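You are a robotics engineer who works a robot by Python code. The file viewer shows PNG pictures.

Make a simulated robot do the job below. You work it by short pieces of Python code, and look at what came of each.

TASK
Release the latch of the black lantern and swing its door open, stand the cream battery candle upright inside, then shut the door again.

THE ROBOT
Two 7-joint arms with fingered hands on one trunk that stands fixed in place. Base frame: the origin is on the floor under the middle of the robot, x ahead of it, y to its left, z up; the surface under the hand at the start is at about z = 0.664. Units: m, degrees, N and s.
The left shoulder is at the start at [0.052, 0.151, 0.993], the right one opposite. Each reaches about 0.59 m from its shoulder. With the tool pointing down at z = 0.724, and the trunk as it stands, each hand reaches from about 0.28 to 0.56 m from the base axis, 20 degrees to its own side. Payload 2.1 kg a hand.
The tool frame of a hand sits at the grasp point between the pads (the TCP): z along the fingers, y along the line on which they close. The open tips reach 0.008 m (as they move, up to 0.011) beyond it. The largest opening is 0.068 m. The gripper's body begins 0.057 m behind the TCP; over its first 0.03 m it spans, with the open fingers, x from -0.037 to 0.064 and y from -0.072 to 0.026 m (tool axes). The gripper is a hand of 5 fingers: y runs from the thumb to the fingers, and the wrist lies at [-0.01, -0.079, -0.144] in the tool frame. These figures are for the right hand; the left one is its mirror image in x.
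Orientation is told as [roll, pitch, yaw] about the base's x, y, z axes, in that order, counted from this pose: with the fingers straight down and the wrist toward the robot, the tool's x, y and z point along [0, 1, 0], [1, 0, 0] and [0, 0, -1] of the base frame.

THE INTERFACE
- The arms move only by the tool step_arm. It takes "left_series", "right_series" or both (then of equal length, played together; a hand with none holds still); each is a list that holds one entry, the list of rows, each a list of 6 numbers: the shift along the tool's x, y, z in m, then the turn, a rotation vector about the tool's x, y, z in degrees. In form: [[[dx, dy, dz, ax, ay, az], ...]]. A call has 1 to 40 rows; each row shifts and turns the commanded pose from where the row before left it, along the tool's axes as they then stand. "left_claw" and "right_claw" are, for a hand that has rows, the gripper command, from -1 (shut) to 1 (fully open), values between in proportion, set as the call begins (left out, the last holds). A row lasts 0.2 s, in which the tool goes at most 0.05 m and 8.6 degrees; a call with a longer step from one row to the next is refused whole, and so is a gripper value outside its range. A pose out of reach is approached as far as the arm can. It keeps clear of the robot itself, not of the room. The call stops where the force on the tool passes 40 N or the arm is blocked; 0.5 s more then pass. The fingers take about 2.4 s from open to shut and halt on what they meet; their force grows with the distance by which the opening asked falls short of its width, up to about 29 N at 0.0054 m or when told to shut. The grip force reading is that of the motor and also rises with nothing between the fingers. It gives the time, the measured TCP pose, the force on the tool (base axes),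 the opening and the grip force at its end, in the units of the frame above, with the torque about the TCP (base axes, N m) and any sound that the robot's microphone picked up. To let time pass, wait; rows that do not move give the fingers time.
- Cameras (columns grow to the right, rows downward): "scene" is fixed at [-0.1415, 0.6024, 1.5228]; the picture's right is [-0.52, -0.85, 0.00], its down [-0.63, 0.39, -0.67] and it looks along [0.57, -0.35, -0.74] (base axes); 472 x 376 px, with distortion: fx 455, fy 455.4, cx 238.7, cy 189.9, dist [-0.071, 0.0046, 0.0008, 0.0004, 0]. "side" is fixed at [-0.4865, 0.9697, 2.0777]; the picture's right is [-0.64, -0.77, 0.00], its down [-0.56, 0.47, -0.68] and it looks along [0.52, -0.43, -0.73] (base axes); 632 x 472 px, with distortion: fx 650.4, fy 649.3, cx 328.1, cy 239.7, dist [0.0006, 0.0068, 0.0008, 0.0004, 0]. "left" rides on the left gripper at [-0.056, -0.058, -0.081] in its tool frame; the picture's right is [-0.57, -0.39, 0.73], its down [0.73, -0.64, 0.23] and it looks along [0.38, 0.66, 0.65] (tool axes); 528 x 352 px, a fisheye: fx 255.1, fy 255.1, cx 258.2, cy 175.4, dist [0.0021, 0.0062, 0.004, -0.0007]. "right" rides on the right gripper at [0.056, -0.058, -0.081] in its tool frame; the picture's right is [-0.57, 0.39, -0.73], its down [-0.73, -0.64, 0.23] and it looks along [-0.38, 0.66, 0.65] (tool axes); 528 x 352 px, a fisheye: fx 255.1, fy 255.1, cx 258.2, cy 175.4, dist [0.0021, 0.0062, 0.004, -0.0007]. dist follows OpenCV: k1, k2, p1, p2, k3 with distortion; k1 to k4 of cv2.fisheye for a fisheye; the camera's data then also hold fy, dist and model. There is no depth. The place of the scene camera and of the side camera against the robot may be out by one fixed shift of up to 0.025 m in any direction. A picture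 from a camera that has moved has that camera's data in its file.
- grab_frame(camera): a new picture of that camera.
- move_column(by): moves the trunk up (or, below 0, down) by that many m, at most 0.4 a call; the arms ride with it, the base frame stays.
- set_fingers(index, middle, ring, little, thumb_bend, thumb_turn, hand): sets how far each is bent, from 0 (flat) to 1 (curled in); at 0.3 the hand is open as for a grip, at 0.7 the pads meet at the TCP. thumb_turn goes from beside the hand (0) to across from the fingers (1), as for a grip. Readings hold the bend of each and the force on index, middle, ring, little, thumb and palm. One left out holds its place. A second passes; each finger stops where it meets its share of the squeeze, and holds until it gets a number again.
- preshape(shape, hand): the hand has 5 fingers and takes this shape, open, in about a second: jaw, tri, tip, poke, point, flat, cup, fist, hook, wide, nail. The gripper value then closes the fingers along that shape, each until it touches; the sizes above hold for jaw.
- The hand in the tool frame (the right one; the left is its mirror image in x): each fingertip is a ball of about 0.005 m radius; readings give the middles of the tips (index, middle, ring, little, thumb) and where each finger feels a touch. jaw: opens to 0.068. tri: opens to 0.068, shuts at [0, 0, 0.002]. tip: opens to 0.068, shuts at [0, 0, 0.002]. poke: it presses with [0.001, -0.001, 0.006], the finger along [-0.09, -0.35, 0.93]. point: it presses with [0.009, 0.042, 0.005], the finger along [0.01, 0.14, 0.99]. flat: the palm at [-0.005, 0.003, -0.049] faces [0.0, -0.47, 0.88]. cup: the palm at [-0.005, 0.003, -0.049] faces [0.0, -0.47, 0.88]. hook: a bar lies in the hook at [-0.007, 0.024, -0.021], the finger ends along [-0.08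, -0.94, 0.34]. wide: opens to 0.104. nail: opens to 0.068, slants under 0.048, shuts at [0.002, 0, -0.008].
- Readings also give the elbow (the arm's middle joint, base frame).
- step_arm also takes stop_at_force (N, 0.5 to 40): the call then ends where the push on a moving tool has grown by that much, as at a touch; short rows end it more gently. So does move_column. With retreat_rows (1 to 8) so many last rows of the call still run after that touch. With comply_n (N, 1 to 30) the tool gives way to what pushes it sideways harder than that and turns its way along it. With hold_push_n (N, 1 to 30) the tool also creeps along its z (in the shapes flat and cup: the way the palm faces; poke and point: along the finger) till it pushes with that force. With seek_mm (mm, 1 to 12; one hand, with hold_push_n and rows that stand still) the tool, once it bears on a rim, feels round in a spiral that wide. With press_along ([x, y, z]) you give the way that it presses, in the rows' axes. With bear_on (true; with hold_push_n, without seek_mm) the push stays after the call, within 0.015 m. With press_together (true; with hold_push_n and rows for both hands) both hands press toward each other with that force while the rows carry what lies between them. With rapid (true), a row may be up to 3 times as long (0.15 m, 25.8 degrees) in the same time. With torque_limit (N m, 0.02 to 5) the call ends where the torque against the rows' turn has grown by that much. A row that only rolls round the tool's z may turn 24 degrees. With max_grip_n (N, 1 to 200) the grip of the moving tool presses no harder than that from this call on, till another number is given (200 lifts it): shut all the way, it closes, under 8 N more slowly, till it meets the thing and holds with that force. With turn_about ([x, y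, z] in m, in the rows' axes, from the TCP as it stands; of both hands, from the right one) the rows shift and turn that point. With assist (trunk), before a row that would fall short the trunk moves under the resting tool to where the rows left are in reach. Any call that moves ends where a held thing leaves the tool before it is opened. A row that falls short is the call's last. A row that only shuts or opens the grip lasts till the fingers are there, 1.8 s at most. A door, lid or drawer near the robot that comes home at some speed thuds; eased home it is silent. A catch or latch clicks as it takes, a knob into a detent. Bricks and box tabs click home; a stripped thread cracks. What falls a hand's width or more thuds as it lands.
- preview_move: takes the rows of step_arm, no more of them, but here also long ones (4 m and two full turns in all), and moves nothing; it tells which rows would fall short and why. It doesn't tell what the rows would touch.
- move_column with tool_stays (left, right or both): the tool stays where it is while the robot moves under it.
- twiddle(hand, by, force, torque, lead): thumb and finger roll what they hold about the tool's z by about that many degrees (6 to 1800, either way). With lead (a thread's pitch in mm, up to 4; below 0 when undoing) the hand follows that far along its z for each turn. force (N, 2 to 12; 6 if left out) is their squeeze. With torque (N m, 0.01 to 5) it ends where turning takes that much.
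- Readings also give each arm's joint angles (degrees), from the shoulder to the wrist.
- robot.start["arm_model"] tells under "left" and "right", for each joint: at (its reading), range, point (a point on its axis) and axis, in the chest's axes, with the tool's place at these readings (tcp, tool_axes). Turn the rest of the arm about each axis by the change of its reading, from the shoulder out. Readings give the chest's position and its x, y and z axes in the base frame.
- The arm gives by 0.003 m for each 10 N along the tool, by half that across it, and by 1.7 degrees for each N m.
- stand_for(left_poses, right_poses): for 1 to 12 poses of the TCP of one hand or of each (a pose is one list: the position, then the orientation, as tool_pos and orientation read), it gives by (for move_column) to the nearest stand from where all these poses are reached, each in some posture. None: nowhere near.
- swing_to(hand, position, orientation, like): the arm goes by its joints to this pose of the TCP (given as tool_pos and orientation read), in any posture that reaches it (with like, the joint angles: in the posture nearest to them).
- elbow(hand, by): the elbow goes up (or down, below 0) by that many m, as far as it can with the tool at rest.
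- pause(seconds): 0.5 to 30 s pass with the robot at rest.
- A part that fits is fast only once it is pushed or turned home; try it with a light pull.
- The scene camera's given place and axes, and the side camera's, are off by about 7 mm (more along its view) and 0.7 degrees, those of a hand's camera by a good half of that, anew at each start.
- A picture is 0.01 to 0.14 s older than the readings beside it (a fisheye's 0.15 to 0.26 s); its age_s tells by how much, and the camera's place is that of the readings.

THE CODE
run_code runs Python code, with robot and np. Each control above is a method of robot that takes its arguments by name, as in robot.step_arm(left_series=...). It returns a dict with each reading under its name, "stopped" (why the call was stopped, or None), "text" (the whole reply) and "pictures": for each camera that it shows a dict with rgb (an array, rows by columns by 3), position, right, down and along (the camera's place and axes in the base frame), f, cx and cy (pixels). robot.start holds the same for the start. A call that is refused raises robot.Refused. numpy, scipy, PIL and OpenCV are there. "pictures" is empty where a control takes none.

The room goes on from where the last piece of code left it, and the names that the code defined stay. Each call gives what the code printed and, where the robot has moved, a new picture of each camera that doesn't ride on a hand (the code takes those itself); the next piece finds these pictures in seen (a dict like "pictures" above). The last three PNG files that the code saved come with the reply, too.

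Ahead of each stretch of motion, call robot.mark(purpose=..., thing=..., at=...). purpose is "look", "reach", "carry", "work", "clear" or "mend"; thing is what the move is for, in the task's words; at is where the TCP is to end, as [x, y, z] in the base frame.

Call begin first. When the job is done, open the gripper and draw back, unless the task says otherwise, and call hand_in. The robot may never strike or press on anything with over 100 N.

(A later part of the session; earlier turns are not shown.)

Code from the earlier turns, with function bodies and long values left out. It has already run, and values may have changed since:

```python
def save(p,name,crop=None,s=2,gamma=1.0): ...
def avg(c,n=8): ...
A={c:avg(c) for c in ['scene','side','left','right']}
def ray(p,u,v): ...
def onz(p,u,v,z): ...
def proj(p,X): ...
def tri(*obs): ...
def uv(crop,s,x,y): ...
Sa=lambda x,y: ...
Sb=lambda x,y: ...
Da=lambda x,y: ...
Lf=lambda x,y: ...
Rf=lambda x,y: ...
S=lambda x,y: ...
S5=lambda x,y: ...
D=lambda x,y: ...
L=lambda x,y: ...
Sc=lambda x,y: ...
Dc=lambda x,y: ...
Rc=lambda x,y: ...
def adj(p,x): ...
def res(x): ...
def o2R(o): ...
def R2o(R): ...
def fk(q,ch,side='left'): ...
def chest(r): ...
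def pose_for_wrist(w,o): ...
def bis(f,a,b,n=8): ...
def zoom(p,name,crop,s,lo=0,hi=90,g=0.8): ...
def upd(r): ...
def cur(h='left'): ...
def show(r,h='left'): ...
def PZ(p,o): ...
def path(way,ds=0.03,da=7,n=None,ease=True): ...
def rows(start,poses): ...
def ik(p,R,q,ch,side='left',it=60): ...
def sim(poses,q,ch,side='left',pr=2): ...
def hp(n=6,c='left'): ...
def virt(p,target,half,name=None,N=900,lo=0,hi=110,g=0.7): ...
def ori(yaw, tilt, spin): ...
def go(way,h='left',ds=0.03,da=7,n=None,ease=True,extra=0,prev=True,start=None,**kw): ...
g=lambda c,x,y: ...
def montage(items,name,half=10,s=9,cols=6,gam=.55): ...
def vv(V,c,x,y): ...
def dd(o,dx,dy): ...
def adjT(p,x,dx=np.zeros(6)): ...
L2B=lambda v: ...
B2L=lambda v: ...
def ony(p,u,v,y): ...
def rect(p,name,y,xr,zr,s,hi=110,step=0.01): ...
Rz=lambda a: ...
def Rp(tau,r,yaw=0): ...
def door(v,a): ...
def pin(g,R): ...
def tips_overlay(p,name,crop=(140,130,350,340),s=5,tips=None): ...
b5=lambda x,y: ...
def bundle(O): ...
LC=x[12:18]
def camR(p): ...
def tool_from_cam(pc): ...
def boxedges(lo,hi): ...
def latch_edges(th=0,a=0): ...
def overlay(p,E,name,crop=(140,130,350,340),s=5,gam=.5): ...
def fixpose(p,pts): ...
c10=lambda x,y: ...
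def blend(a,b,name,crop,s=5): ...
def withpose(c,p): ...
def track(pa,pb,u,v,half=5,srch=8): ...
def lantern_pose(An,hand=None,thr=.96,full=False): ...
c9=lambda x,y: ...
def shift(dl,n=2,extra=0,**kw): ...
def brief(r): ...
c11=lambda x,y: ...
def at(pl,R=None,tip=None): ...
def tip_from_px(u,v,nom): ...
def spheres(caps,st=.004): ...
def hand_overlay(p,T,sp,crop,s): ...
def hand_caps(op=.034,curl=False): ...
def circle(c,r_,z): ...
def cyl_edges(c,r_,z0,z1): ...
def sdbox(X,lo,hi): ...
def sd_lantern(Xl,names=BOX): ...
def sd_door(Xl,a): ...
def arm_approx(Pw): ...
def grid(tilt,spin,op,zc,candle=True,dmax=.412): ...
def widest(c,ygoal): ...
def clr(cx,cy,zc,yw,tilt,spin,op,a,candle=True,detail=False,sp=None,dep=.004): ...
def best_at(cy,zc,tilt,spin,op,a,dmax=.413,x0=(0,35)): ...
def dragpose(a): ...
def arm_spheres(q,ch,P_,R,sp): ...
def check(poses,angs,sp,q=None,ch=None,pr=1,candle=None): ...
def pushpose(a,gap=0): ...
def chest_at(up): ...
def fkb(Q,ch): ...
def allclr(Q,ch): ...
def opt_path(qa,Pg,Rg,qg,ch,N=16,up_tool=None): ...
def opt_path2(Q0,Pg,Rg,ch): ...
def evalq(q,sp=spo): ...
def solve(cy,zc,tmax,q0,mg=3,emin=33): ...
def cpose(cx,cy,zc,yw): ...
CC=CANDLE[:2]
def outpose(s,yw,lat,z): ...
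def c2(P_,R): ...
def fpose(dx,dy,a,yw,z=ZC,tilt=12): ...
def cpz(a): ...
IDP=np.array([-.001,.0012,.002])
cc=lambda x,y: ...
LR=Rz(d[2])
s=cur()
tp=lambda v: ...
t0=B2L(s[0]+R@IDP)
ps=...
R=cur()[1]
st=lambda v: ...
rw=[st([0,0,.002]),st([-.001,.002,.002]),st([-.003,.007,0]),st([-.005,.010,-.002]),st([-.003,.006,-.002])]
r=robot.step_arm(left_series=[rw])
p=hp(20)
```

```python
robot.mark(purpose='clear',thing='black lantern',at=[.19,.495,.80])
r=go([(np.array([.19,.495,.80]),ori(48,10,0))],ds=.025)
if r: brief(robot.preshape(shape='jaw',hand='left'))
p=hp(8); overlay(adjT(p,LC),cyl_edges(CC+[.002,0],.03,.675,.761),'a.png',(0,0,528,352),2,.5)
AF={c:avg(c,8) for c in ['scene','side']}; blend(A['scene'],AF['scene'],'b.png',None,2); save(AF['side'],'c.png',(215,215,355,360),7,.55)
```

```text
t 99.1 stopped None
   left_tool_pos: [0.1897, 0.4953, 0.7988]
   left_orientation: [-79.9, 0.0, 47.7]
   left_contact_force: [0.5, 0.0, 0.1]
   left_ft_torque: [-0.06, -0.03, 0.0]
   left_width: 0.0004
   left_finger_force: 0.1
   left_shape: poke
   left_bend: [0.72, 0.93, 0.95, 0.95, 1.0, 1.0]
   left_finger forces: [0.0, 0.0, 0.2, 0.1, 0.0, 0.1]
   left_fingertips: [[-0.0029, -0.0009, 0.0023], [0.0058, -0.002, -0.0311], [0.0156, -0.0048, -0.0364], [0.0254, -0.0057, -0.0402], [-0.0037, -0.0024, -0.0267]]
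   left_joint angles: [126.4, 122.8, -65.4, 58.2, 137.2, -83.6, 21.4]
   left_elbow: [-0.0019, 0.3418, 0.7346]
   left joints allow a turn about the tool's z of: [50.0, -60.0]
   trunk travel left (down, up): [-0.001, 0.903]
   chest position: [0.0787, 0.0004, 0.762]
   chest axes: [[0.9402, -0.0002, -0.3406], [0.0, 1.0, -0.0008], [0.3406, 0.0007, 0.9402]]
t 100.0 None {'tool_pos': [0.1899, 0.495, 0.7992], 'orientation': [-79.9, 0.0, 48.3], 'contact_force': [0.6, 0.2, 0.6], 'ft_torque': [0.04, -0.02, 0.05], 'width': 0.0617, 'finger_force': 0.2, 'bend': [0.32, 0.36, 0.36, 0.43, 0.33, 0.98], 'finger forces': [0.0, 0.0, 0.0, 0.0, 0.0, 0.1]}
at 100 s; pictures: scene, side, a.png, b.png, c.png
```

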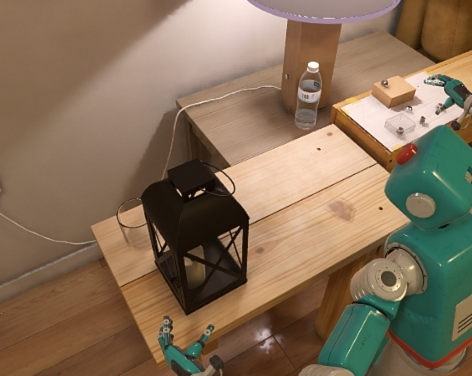

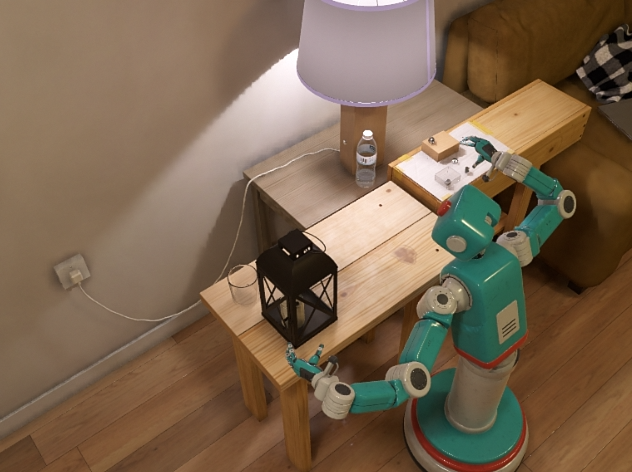

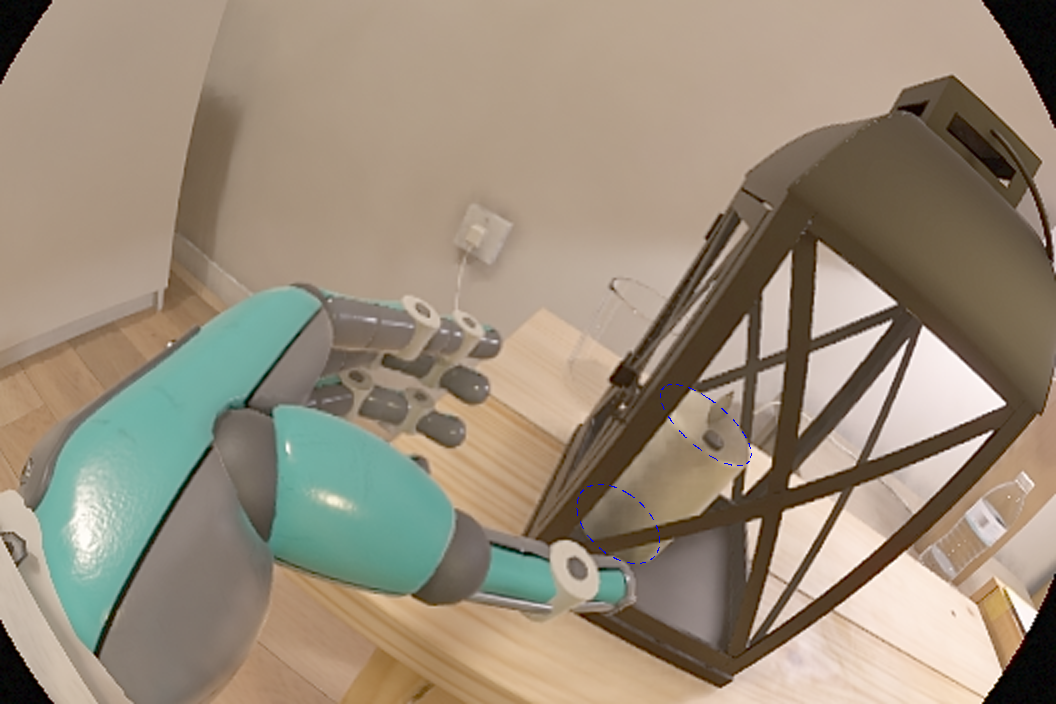

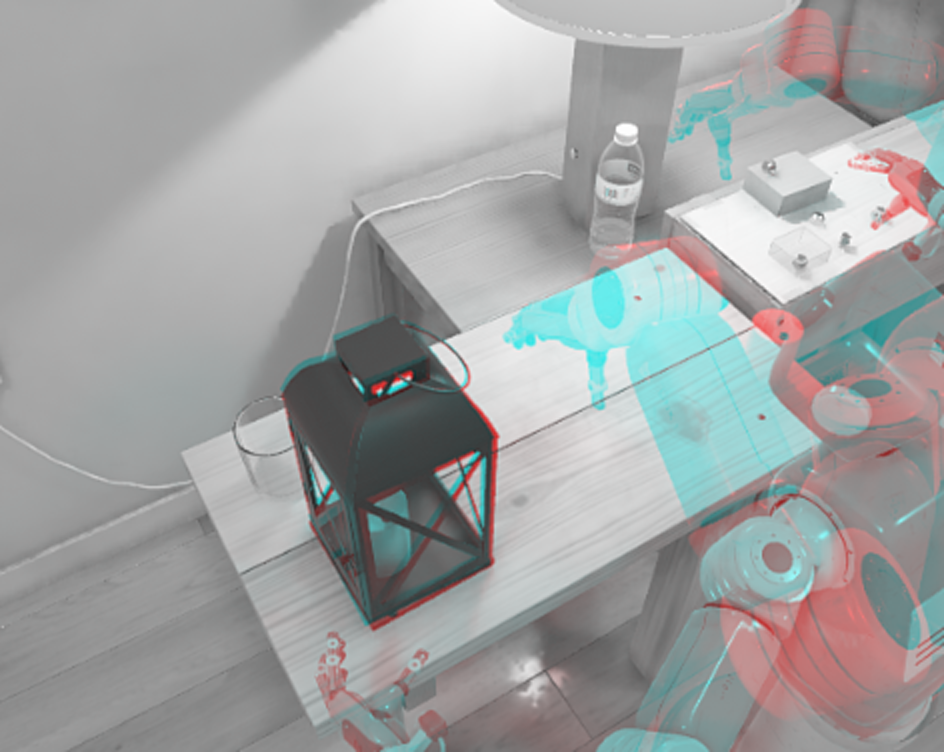

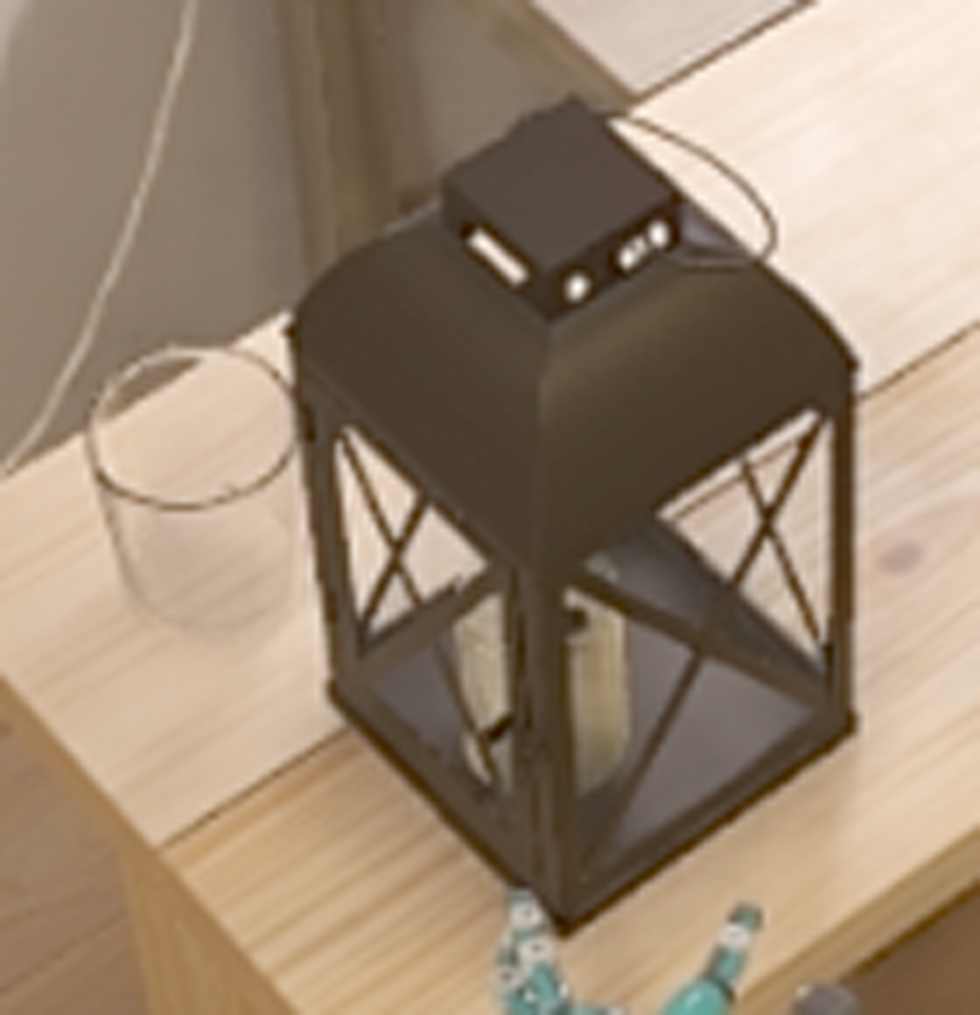

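Request:
hand_in()

```text
Handed in.
```

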